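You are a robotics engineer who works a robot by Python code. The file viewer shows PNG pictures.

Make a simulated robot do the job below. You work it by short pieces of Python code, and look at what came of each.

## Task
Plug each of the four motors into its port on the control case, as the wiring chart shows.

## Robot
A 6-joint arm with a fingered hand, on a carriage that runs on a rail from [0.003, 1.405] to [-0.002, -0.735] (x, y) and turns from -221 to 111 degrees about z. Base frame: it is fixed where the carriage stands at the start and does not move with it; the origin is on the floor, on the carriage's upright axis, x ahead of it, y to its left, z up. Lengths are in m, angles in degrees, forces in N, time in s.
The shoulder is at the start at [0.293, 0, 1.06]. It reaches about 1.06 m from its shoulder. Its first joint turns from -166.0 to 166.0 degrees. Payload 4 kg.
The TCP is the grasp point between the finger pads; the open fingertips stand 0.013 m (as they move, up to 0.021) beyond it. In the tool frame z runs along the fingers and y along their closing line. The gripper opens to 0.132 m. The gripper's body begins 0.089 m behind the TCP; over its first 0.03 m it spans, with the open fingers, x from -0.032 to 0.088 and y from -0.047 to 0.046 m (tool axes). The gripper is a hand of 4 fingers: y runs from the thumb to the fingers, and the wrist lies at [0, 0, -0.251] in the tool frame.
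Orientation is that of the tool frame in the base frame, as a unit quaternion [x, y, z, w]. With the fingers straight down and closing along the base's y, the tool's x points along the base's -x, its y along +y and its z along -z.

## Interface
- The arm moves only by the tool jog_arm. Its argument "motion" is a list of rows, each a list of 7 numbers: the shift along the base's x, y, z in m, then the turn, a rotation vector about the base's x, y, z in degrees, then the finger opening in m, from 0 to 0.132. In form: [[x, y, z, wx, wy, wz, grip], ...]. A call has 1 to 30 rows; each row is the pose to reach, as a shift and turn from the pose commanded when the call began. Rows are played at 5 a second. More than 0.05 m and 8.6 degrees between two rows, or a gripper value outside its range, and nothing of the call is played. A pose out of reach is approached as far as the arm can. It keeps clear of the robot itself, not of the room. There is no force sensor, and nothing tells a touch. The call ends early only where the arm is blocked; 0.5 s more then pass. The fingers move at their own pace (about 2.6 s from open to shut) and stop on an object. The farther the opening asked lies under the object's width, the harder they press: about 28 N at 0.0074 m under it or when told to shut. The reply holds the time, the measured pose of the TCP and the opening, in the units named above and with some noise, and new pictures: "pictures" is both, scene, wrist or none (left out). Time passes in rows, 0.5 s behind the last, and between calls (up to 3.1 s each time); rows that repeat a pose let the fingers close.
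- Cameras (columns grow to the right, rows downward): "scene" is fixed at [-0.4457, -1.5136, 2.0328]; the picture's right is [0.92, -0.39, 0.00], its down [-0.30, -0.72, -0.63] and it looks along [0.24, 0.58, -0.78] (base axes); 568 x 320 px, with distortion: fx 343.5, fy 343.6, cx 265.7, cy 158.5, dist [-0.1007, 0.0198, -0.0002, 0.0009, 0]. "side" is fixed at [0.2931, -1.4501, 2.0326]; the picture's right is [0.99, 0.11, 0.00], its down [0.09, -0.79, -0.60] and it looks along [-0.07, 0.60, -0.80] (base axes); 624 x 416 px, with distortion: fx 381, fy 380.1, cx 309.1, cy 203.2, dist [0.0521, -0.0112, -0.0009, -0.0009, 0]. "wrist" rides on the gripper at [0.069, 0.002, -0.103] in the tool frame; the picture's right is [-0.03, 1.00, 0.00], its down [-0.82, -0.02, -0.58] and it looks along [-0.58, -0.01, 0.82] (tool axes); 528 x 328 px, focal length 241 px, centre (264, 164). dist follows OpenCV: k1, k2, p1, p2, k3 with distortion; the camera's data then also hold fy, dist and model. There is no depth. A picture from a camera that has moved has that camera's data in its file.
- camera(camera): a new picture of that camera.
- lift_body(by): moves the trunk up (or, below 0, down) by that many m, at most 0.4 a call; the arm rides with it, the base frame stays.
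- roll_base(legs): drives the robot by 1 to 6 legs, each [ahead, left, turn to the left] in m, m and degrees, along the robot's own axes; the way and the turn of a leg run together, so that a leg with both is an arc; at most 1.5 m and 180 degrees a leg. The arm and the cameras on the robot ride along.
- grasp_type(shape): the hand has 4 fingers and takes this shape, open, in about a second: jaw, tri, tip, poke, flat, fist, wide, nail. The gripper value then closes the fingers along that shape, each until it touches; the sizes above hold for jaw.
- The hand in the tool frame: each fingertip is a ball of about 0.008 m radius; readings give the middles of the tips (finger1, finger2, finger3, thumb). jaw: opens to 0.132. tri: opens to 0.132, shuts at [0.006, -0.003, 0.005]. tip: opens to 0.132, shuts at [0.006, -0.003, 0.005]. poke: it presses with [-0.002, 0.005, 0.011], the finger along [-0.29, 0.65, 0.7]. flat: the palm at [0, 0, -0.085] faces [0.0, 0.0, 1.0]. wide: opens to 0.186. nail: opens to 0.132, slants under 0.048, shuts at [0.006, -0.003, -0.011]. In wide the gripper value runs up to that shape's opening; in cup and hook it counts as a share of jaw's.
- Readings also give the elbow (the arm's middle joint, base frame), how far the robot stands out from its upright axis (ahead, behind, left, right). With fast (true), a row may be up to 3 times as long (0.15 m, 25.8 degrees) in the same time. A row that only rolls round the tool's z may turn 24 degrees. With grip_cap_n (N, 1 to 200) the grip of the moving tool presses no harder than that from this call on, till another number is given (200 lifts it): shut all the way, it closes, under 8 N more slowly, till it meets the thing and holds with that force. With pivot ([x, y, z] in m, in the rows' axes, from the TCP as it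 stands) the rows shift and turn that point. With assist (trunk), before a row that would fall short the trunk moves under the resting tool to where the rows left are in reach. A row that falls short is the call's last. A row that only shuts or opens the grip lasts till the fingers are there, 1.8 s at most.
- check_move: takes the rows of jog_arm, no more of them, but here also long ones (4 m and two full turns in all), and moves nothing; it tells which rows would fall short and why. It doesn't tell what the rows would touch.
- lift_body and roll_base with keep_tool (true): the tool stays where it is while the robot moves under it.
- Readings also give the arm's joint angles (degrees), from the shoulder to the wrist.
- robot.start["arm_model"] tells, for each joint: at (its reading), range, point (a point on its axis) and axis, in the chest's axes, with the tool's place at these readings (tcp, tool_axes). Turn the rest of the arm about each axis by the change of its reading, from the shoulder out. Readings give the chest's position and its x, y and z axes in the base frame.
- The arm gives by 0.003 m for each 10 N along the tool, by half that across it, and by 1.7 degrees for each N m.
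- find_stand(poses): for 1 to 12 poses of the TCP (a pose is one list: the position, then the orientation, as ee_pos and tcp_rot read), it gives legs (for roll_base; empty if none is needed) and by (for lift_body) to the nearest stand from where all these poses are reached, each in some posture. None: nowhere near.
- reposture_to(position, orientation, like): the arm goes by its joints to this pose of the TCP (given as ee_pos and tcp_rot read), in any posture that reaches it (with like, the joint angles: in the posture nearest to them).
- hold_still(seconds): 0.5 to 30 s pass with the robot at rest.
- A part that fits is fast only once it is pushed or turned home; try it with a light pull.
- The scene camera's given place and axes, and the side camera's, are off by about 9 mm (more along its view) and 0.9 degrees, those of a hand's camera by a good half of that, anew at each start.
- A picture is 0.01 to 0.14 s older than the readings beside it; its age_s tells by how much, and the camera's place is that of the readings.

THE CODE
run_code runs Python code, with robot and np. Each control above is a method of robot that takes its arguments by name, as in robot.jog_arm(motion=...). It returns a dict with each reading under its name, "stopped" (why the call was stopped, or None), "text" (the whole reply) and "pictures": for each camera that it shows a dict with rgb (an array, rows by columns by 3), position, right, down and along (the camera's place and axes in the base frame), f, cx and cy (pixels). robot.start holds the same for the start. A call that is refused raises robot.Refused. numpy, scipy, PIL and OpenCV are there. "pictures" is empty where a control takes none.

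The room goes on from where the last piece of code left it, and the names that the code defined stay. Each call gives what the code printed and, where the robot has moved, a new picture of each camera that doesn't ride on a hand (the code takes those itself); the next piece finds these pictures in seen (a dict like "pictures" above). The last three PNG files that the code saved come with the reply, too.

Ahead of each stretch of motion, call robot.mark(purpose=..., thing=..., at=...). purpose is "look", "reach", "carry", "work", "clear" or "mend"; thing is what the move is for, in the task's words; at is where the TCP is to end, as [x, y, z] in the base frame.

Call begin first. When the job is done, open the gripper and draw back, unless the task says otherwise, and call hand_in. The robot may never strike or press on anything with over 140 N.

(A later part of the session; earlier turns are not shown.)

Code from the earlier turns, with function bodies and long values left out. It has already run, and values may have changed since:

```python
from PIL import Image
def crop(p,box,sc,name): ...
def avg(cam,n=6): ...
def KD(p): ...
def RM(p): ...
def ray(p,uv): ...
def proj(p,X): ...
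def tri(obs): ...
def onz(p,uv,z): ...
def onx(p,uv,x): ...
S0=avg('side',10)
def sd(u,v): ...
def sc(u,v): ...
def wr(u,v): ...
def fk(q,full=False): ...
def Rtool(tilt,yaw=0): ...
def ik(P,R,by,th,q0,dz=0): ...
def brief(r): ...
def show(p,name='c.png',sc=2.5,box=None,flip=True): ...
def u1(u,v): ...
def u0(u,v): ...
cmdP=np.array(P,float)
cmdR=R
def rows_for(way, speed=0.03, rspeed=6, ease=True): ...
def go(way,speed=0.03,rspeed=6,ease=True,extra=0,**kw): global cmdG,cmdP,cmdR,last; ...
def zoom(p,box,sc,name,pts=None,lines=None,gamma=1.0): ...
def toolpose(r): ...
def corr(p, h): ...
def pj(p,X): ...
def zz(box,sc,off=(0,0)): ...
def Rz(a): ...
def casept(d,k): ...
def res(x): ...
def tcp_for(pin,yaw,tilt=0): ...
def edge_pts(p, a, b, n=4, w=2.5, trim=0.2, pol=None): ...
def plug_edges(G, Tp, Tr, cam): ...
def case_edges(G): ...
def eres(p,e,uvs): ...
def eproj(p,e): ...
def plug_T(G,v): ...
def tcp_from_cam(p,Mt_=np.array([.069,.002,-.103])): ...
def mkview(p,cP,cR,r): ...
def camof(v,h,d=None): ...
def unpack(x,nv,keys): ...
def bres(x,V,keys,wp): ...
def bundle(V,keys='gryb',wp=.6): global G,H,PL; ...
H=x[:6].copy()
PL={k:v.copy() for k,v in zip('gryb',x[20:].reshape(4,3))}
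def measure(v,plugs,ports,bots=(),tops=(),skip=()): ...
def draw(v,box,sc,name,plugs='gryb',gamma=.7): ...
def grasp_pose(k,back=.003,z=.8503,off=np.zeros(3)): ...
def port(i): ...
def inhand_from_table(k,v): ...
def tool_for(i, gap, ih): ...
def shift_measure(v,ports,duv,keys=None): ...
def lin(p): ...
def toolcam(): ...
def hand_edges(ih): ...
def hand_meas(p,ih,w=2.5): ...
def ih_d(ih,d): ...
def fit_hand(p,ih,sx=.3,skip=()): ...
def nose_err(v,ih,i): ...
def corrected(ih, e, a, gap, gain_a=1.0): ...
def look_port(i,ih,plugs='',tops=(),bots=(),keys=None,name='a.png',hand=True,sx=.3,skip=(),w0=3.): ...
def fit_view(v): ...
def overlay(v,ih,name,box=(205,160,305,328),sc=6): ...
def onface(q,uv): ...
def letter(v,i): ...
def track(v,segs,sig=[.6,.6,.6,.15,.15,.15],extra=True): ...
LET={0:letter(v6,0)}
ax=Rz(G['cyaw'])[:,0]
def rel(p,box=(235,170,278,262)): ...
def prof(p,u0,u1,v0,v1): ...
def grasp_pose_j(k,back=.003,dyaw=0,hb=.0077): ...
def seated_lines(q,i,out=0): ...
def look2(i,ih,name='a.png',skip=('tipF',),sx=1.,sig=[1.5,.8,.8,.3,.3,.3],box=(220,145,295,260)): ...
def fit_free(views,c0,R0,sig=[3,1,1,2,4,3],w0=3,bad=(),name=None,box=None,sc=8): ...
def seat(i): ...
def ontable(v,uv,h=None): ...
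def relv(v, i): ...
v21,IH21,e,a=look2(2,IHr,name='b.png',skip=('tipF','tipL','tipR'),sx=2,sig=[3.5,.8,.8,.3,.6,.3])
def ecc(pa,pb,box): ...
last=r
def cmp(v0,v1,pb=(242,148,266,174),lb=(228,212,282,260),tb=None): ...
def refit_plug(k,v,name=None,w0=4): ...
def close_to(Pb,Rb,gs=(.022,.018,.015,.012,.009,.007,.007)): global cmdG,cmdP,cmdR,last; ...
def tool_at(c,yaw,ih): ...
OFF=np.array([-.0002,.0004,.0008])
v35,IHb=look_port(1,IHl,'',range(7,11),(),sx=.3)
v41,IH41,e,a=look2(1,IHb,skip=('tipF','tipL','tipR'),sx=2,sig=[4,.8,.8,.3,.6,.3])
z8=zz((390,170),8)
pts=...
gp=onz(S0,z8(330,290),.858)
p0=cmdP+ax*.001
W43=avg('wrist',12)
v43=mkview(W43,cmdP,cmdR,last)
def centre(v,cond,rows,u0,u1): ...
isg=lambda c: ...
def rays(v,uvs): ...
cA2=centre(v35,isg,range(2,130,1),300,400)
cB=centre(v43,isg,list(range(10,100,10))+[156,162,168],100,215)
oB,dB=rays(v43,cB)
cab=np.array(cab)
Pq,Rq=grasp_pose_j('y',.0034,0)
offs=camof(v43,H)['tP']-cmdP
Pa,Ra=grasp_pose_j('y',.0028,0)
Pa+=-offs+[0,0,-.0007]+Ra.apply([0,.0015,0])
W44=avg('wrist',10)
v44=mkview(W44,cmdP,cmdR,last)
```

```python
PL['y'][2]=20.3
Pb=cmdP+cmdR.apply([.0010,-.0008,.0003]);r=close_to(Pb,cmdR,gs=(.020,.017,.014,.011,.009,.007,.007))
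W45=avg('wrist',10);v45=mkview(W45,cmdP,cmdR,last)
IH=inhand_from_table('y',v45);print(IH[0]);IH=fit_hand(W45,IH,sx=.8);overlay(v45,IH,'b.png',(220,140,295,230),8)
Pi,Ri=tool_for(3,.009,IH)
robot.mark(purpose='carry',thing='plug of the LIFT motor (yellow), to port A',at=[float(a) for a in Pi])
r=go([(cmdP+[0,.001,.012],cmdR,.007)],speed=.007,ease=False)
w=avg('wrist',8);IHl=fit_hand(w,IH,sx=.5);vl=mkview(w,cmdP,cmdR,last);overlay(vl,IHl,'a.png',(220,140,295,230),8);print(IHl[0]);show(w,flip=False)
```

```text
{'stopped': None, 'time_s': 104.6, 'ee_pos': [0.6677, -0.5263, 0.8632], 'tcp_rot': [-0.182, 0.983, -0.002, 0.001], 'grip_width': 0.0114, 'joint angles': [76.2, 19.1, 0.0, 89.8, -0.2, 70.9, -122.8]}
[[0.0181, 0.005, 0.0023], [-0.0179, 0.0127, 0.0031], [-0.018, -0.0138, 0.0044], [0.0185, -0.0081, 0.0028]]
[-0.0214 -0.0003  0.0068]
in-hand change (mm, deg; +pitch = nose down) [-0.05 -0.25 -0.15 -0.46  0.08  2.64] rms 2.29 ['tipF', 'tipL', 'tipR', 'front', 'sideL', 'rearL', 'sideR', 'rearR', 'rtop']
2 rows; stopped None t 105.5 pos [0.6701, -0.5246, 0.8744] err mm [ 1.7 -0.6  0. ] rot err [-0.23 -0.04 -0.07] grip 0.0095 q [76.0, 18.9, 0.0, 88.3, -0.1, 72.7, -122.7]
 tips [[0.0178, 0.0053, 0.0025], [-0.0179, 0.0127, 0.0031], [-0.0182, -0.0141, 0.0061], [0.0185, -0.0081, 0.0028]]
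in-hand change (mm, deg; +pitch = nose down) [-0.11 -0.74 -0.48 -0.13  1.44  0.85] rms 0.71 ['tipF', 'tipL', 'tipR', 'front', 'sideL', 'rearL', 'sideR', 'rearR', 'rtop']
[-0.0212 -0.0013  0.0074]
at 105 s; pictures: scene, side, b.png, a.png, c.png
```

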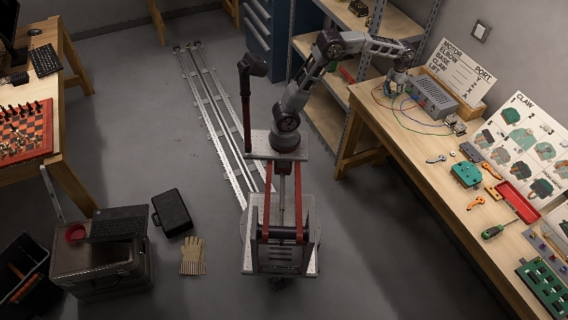

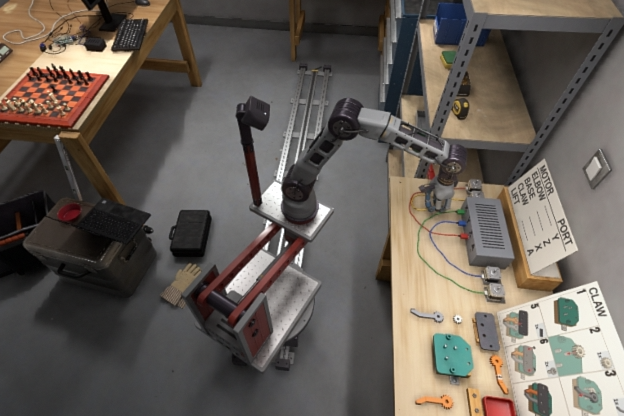

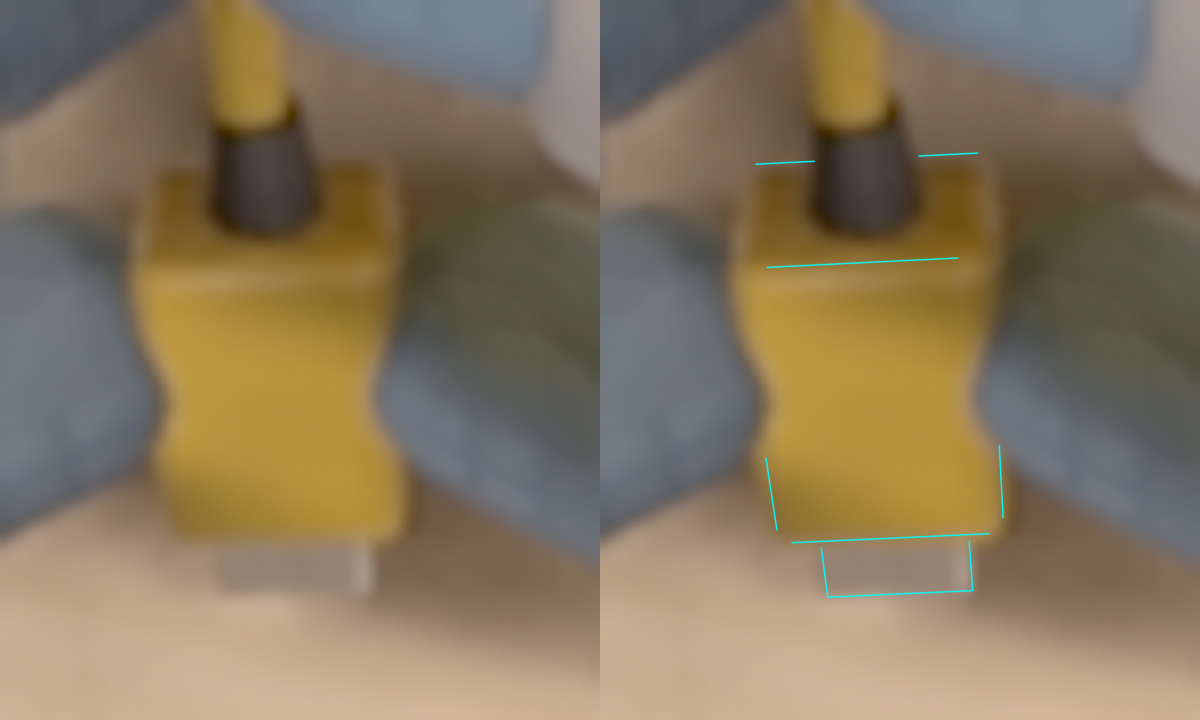

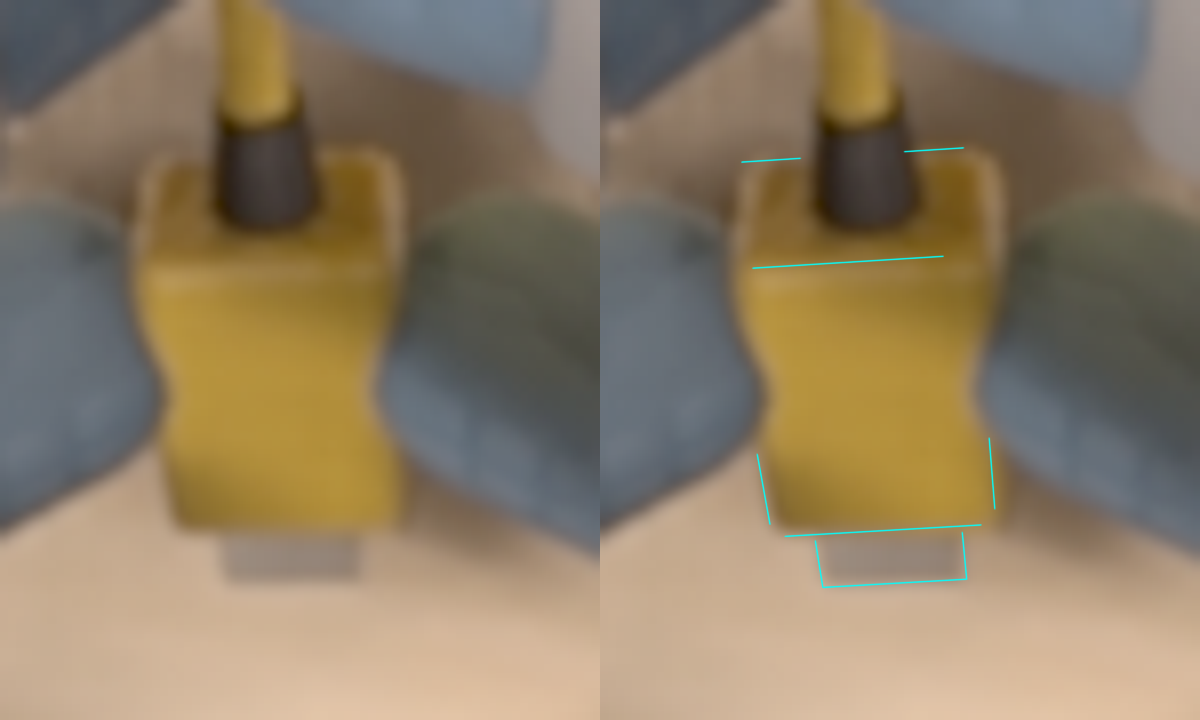

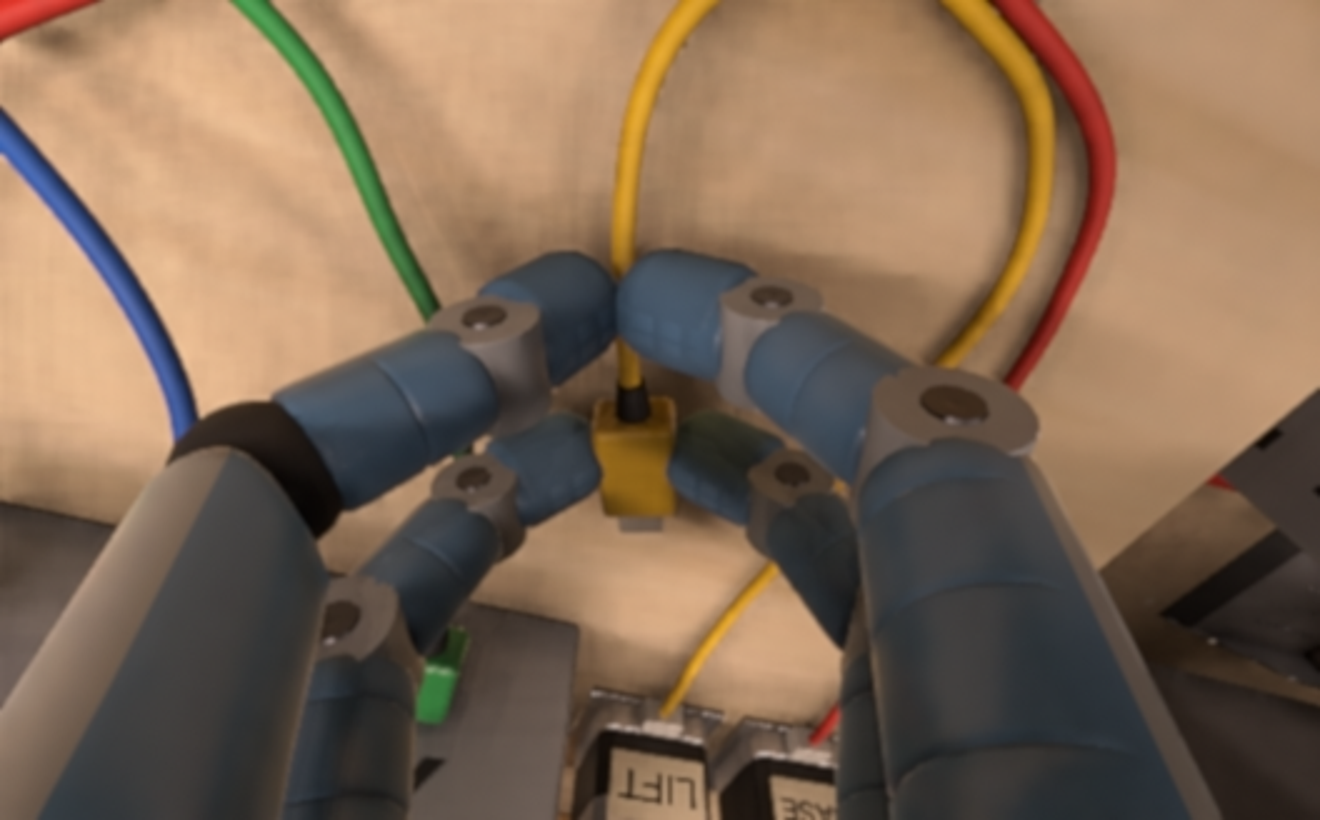

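```python
IHm=ih_d(IHl,np.array([0,.8,-.6,0,-2.8,-1.5]))
Pi,Ri=tool_for(3,.009,IHm);Pi-=OFF;Pi[2]+=.0008;print(Pi,Ri.as_euler('zyx',degrees=True))
way=[tool_at(c,y_,IHm)+(.007,) for c,y_ in[((.691,-.523,.896),16),((.702,-.565,.906),3),((.713,-.665,.906),-5),((.724,-.705,.894),-3),((.734,-.7153,.8845),-.4)]]+[(Pi,Ri,.007)]
r=go(way,speed=.018,extra=3)
v46,IHy=look_port(3,IHm,'',range(1,5),(),sx=.3);e,a=nose_err(v46,IHy,3);show(v46['img'],flip=False)
print((camof(v46,H)['tP']-cmdP)*1e3,IHy[0])
S2=avg('side',6);crop(S2,(390,170,510,300),8,'b.png')
```

```text
[ 0.7241 -0.7144  0.8916] [-178.2946   -1.2515 -179.5174]
20 rows; stopped None t 110.0 pos [0.7243, -0.7139, 0.8911] err mm [ 0.2  0.5 -0.5] rot err [0.11 0.23 0.1 ] grip 0.0069 q [91.4, 37.8, 0.0, 55.0, 0.0, 88.8, -115.3]
 tips [[0.0181, 0.0121, 0.0048], [-0.0186, 0.0137, 0.0056], [-0.018, -0.0141, 0.0064], [0.0196, -0.0111, 0.0046]]
view d [ 0.04  0.32  0.43  0.01 -0.01  0.01] [('top', 3), ('top', 4), ('p', 3, 'h', 1), ('p', 3, 'v', 1), ('p', 3, 'v', -1)]
in-hand change (mm, deg; +pitch = nose down) [-0.1  -0.26 -0.45 -0.02 -0.87 -0.91] rms 0.68 ['tipF', 'tipL', 'tipR', 'front', 'sideL', 'rearL', 'sideR', 'rearR', 'rtop']
nose - port (mm) [-8.85 -0.29  0.18] angles [ 0.11 -0.72 -0.88]
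[0.0751 0.6645 0.4224] [-0.0211 -0.0008  0.0085]
at 110 s; pictures: scene, side, a.png, c.png, b.png
```

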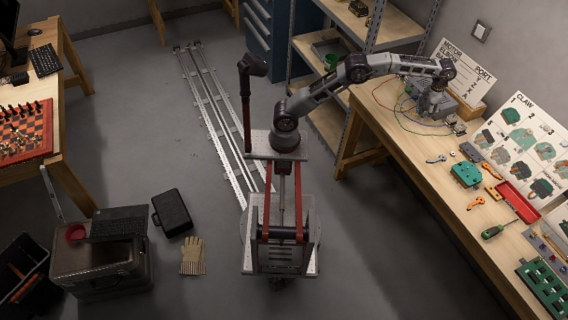

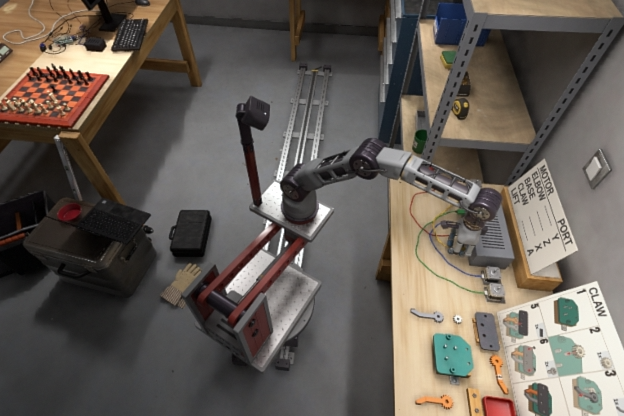

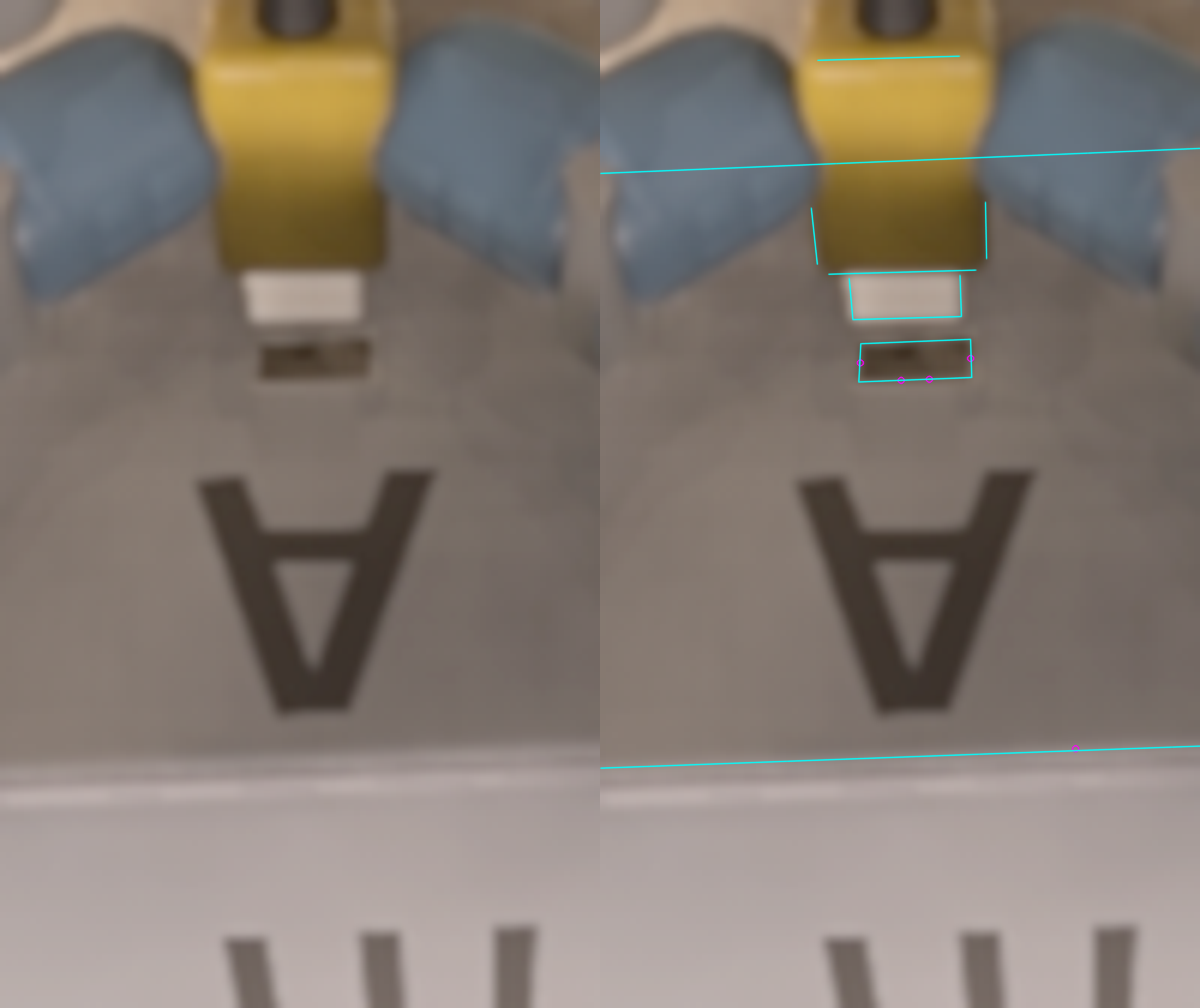

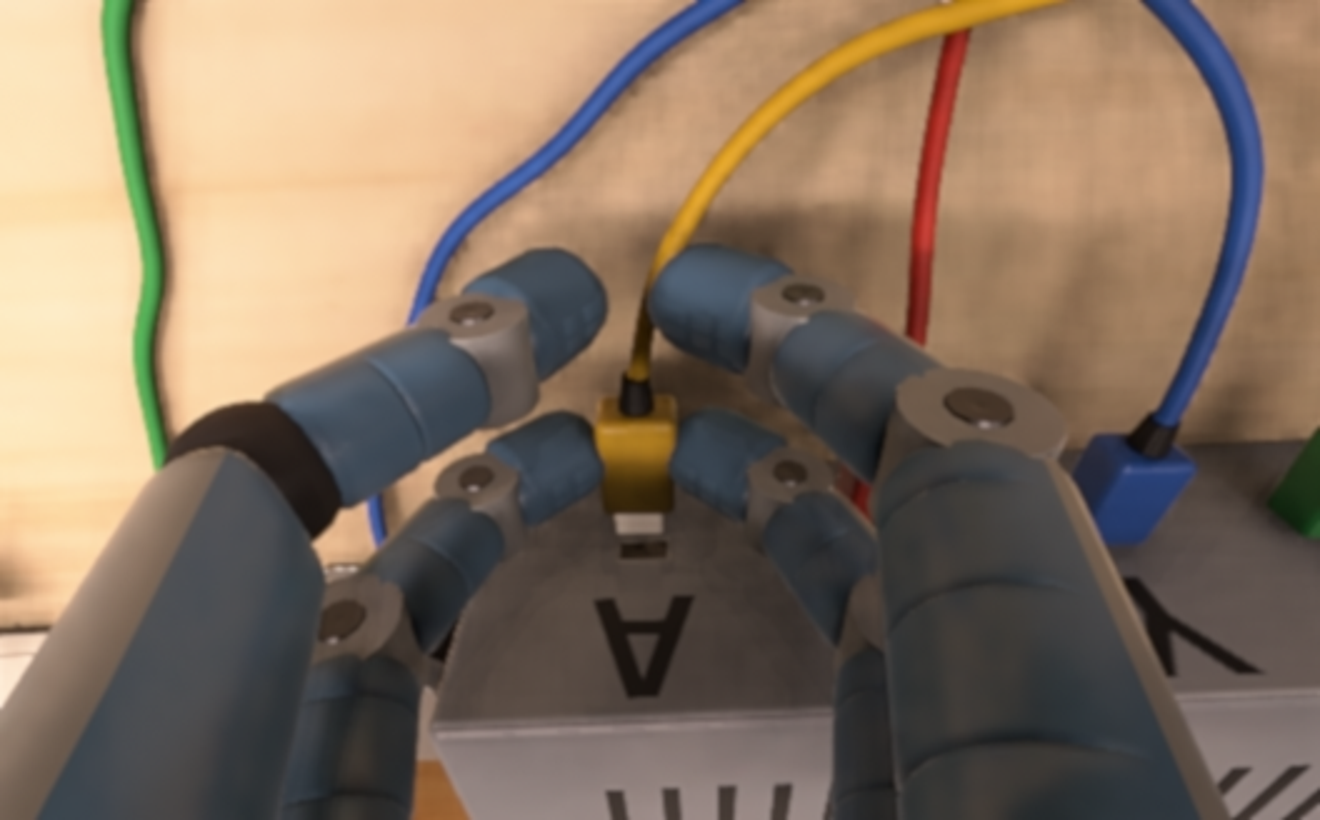

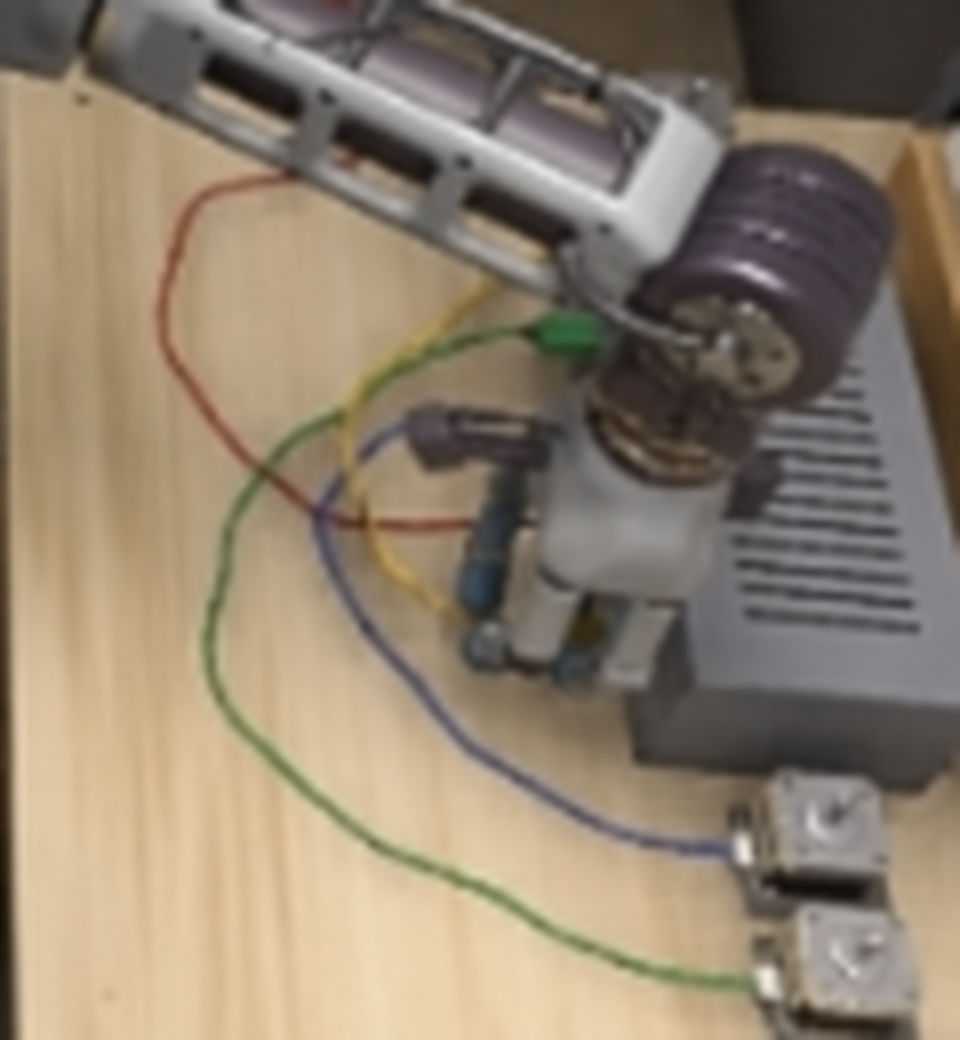

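```python
LET[3]=letter(v46,3);print(len(LET[3]))
Pn,Rn=corrected(IHy,e*[1,.5,1]-[0,0,.0008],a*[0,0,.6],.003)
robot.mark(purpose='work',thing='plug of the LIFT motor (yellow), into port A',at=[float(Pn[0]+.0115),float(Pn[1]),float(Pn[2])])
r=go([(Pn,Rn,.007)],speed=.003,extra=1)
v47,IH47,e,a=look2(3,IHy,skip=(),sx=.2,sig=[.6,.6,.6,.15,.15,.15]);nose_err(v47,IHy,3)
print(ecc(v46['img'],v47['img'],(242,150,266,178)),ecc(v46['img'],v47['img'],(240,196,270,210)))
```

```text
8
4 rows; stopped None t 111.3 pos [0.729, -0.7144, 0.8921] err mm [-1.   0.3 -0.2] rot err [ 0.11  0.23 -0.31] grip 0.0069 q [91.2, 39.0, 0.0, 52.7, 0.0, 89.9, -115.6]
 tips [[0.0181, 0.0121, 0.0048], [-0.0186, 0.0137, 0.0056], [-0.018, -0.0141, 0.0064], [0.0196, -0.0111, 0.0046]]
track d [ 1.29 -0.38 -0.13  0.03 -0.19 -0.03] n 8 rms 0.88 tool-cmd mm [ 0.85 -0.13  0.58]
in-hand change (mm, deg; +pitch = nose down) [-0.03  0.14  0.01 -0.17 -0.1  -1.47] rms 0.88 ['tipF', 'tipL', 'tipR', 'front', 'sideL', 'rearL', 'rearR', 'rtop']
nose - port (mm) [-2.24 -1.49  1.12] angles [-0.01 -0.97 -2.02]
nose - port (mm) [-2.2  -1.08  1.08] angles [ 0.14 -0.88 -0.55]
[-0.13 -0.21] [-0.71  0.05]
at 111 s; pictures: scene, side, a.png
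```

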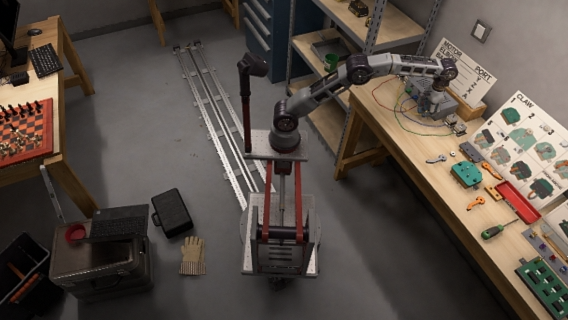

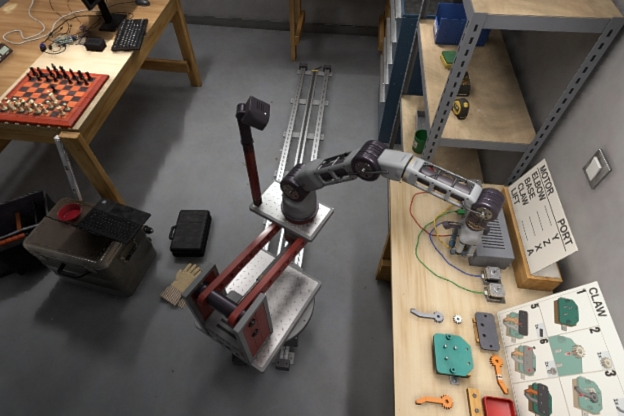

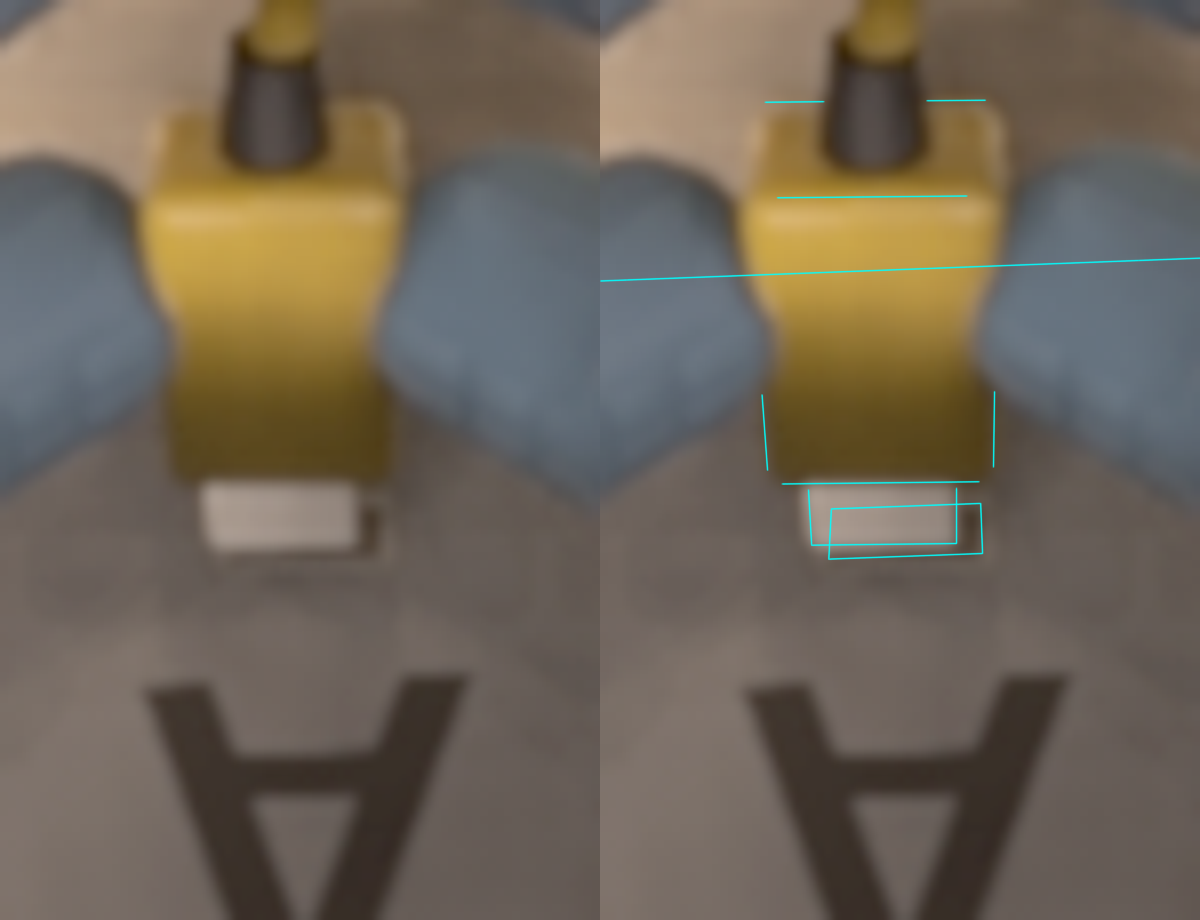

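```python
IHy=IH47
Pn,Rn=corrected(IHy,np.array([-2.24,-1.1,.1])*1e-3,np.array([0,0,-1.6]),.0024)
r=go([(Pn,Rn,.007)],speed=.001,rspeed=1,ease=False,extra=1)
v48,IH48,e,a=look2(3,IHy,name='b.png',skip=(),sx=.2,sig=[.6,.6,.6,.15,.15,.15])
print(ecc(v47['img'],v48['img'],(242,150,266,178)),ecc(v47['img'],v48['img'],(240,196,270,210)))
```

```text
3 rows; stopped None t 112.2 pos [0.7289, -0.7143, 0.8916] err mm [-0.9  0.4 -0.6] rot err [0.25 0.22 0.03] grip 0.0068 q [91.2, 39.0, 0.0, 52.8, -0.1, 89.8, -117.3]
 tips [[0.0181, 0.0121, 0.0048], [-0.0186, 0.0137, 0.0056], [-0.018, -0.0141, 0.0064], [0.0196, -0.0111, 0.0046]]
track d [ 0.74 -0.06  0.07  0.02 -0.11 -0.03] n 8 rms 0.62 tool-cmd mm [0.57 0.03 0.4 ]
in-hand change (mm, deg; +pitch = nose down) [-0.03  0.08  0.05 -0.12 -0.36 -0.52] rms 0.83 ['tipF', 'tipL', 'tipR', 'front', 'sideL', 'rearL', 'rearR', 'rtop']
nose - port (mm) [-2.71 -0.22  0.98] angles [-0.06 -1.28 -0.79]
[ 0.04 -0.08] [-0.02  0.33]
at 112 s; pictures: scene, side, b.png
```

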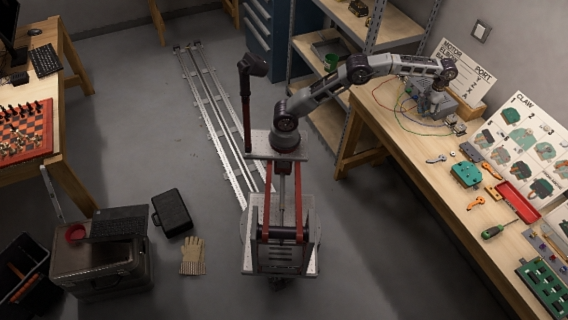

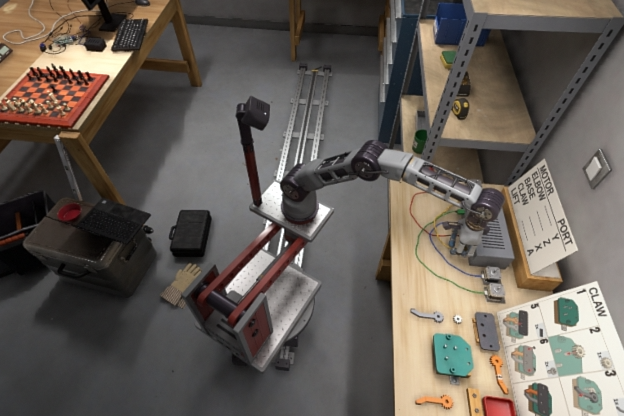

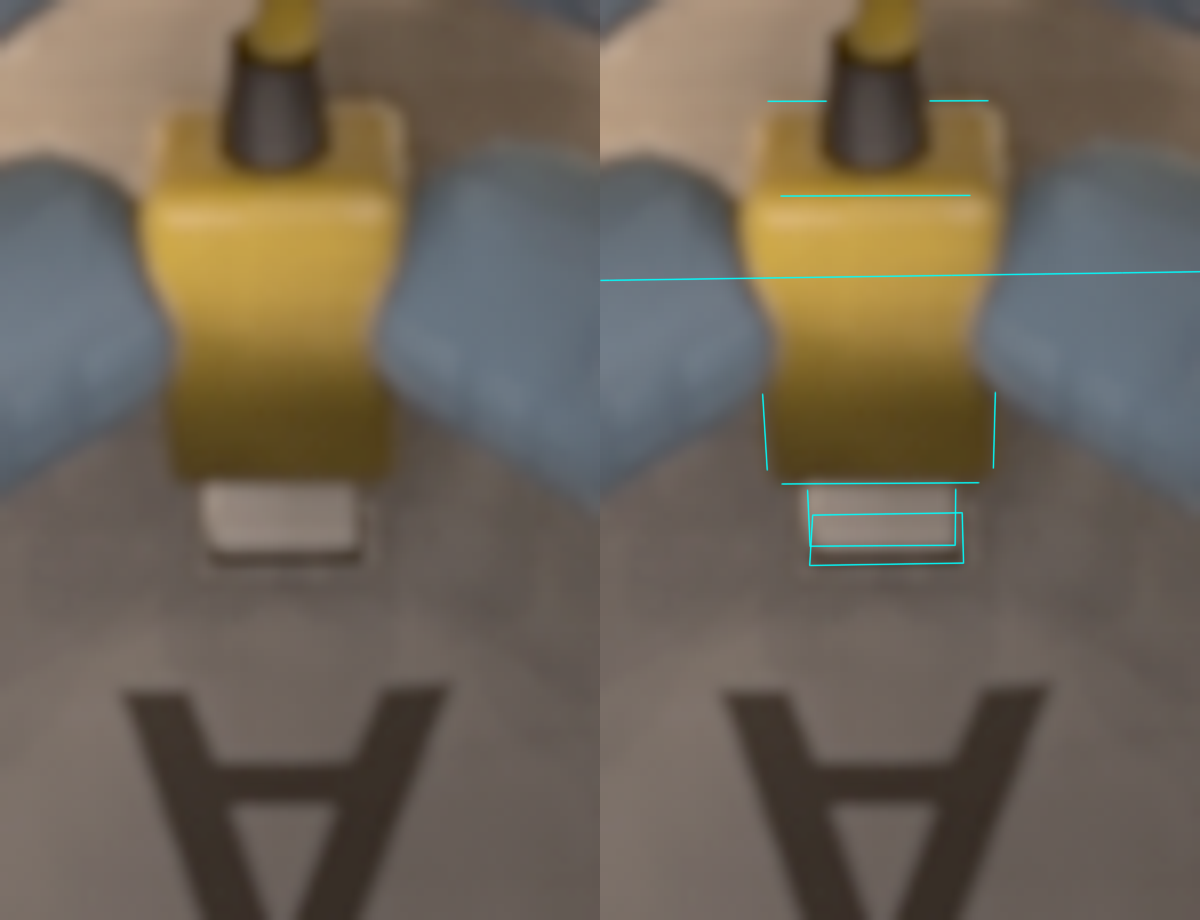

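```python
IHy=IH48
r=go([(cmdP+ax*.005+[0,.0001,0],cmdR,.007)],speed=.0016,ease=False)
v49,IH49,e,a=look2(3,IHy,name='b.png',skip=('tipF',),sx=.8,sig=[1.5,.6,.6,.15,.3,.15])
off=(camof(v49,H)['tP']-cmdP)@ax
if e[0]>.001 and off>-.0014:
    r=go([(cmdP+ax*(.0121-e[0]),cmdR,.007)],speed=.002,extra=1)
    v50,IH50,e,a=look2(3,IH49,skip=('tipF','tipL','tipR'),sx=2,sig=[4,.8,.8,.3,.6,.3]);show(v50['img'],flip=False);print(relv(v50,3))
```

```text
4 rows; stopped None t 113.2 pos [0.7334, -0.7136, 0.8914] err mm [-1.4  1.1 -0.8] rot err [ 0.24  0.34 -0.08] grip 0.0068 q [91.0, 39.7, 0.0, 51.6, -0.1, 90.4, -117.1]
 tips [[0.0181, 0.0121, 0.0048], [-0.0184, 0.0131, 0.006], [-0.018, -0.0141, 0.0064], [0.0196, -0.0111, 0.0046]]
track d [-0.61 -0.47 -0.54  0.04 -0.08 -0.07] n 8 rms 0.66 tool-cmd mm [-1.01  0.04 -0.22]
in-hand change (mm, deg; +pitch = nose down) [-0.22 -0.5   0.34 -0.23 -1.2   1.12] rms 0.86 ['tipL', 'tipR', 'front', 'rearL', 'rearR', 'rtop']
nose - port (mm) [ 0.43 -0.26  1.06] angles [-0.26 -2.37  0.24]
at 113 s; pictures: scene, side, b.png
```

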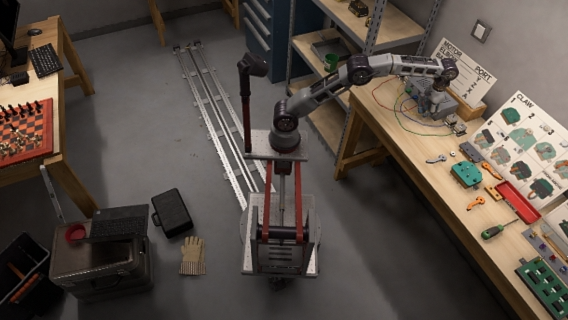

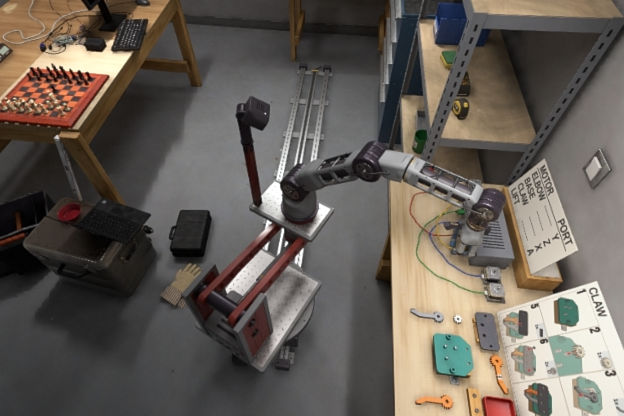

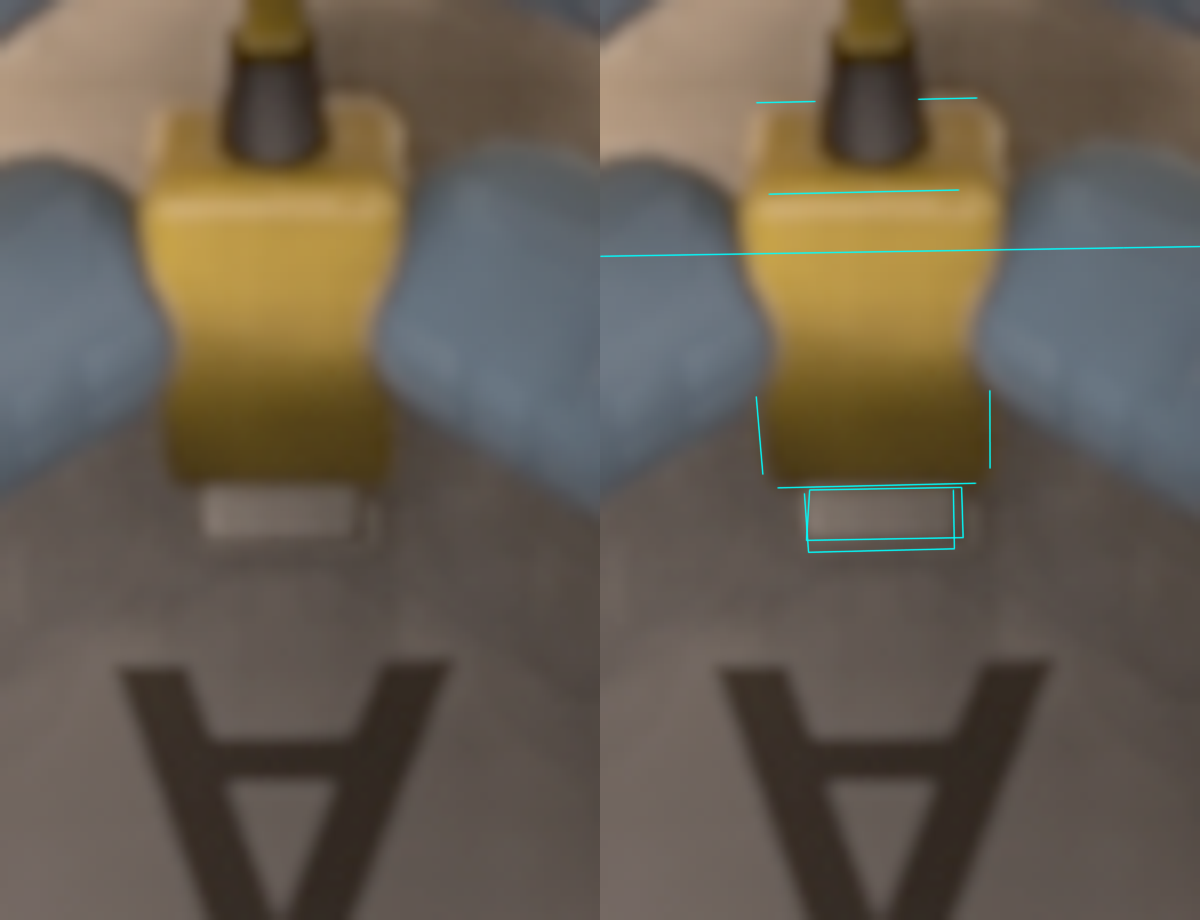

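```python
r=go([(cmdP+ax*.003+[0,.0001,.0005],cmdR,.007),(cmdP+ax*.011+[0,.0001,.0005],cmdR,.007)],speed=.002,extra=1)
v50,IH50,e,a=look2(3,IH49,skip=('tipF','tipL','tipR'),sx=2,sig=[4,.8,.8,.3,.6,.3]);show(v50['img'],flip=False);print(relv(v50,3))
Image.fromarray(np.hstack([zoom(v['img'],(225,145,285,235),7,None,gamma=.5) for v in(v21,v41,v50)])).save('b.png')
```

```text
8 rows; stopped None t 115.3 pos [0.7402, -0.7158, 0.8912] err mm [-5.6 -1.1 -1.5] rot err [ 0.13  0.11 -0.08] grip 0.0068 q [90.7, 41.3, 0.0, 48.7, -0.2, 91.6, -116.8]
 tips [[0.0181, 0.0121, 0.0048], [-0.018, 0.0144, 0.0063], [-0.018, -0.0133, 0.0056], [0.0196, -0.0111, 0.0046]]
track d [-1.23 -0.56 -0.08 -0.21 -0.69  0.27] n 8 rms 0.71 tool-cmd mm [-3.81 -0.85 -0.15]
in-hand change (mm, deg; +pitch = nose down) [-0.92 -0.   -0.03 -0.06  3.13  0.35] rms 0.47 ['rearL', 'rearR', 'rtop']
nose - port (mm) [ 7.84 -0.78  0.89] angles [-0.71  0.07  0.88]
(170.4, 197.23)
at 115 s; pictures: scene, side, a.png, c.png, b.png
```

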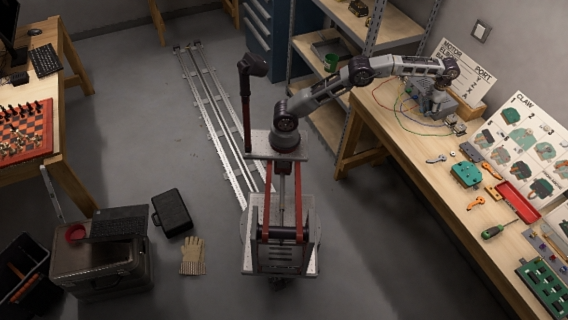

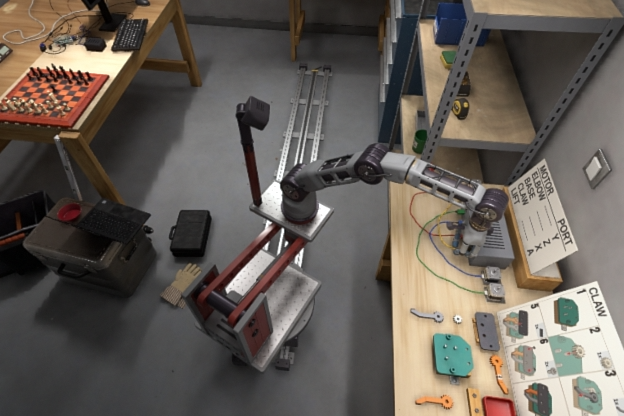

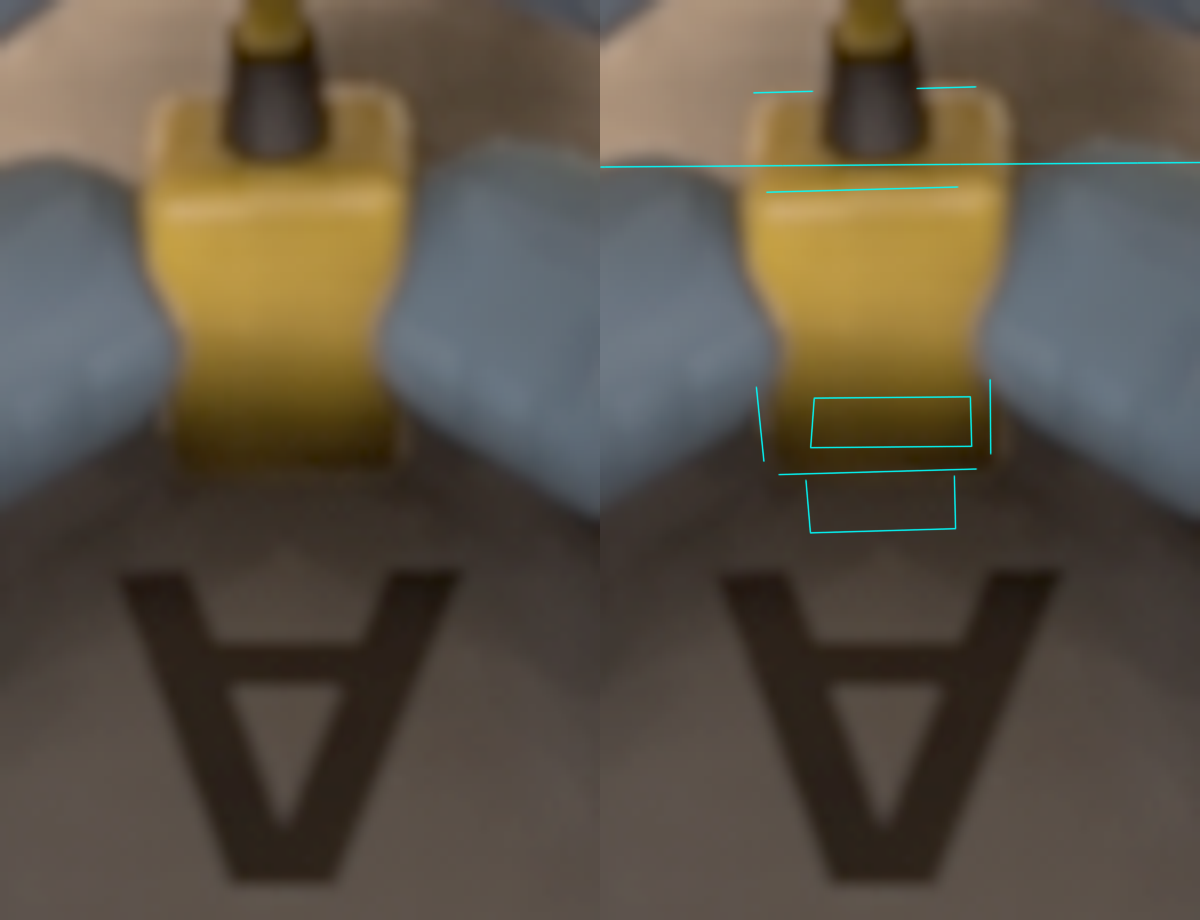

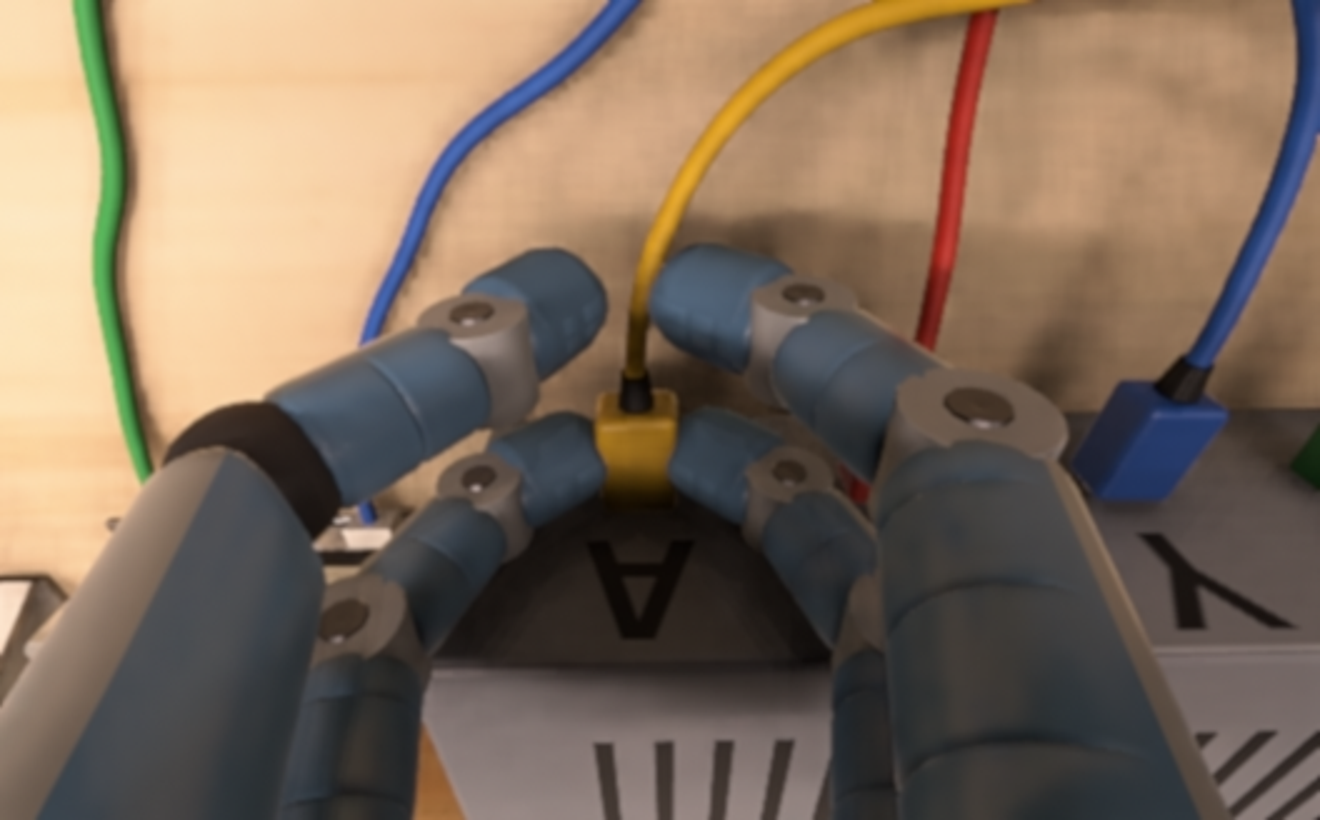

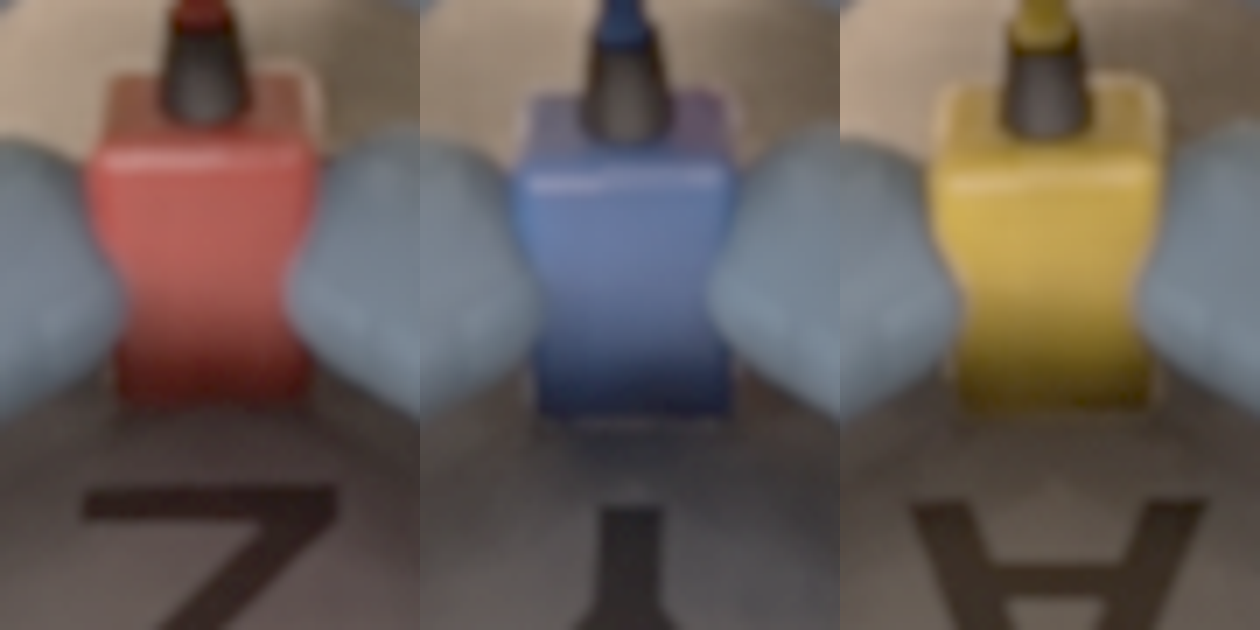

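```python
r=go([(cmdP-ax*.0058,cmdR,.007)],speed=.002,extra=1)
v51,IH51,e,a=look2(3,IH50,skip=('tipF','tipL','tipR'),sx=2,sig=[2.5,.8,.8,.3,.6,.3])
cmp(v50,v51,pb=(242,150,266,176),tb=(150,20,230,90));print(relv(v51,3))
print('blue plug',ecc(v50['img'],v51['img'],(440,140,492,200)))
```

```text
5 rows; stopped None t 116.8 pos [0.7409, -0.7144, 0.8921] err mm [ 0.9  0.2 -0.6] rot err [ 0.13 -0.01 -0.08] grip 0.0068 q [90.8, 40.7, 0.0, 49.6, -0.1, 91.0, -116.8]
 tips [[0.0181, 0.0121, 0.0048], [-0.0175, 0.0127, 0.006], [-0.018, -0.0133, 0.0056], [0.0196, -0.0111, 0.0046]]
track d [ 0.22 -0.73 -0.11 -0.14 -0.56  0.1 ] n 8 rms 0.74 tool-cmd mm [ 0.86 -0.56  0.13]
in-hand change (mm, deg; +pitch = nose down) [ 0.4   0.    0.15 -0.01  2.45  0.07] rms 0.32 ['rearL', 'rearR', 'rtop']
nose - port (mm) [ 7.1  -0.53  0.41] angles [-0.68  2.51  0.8 ]
plug [-0.18  1.55] letter [-0.33  0.97] vents [-0.46  0.44] table [0.32 1.36]
(171.71, 198.32)
blue plug [-1.11  1.58]
at 117 s; pictures: scene, side, a.png
```

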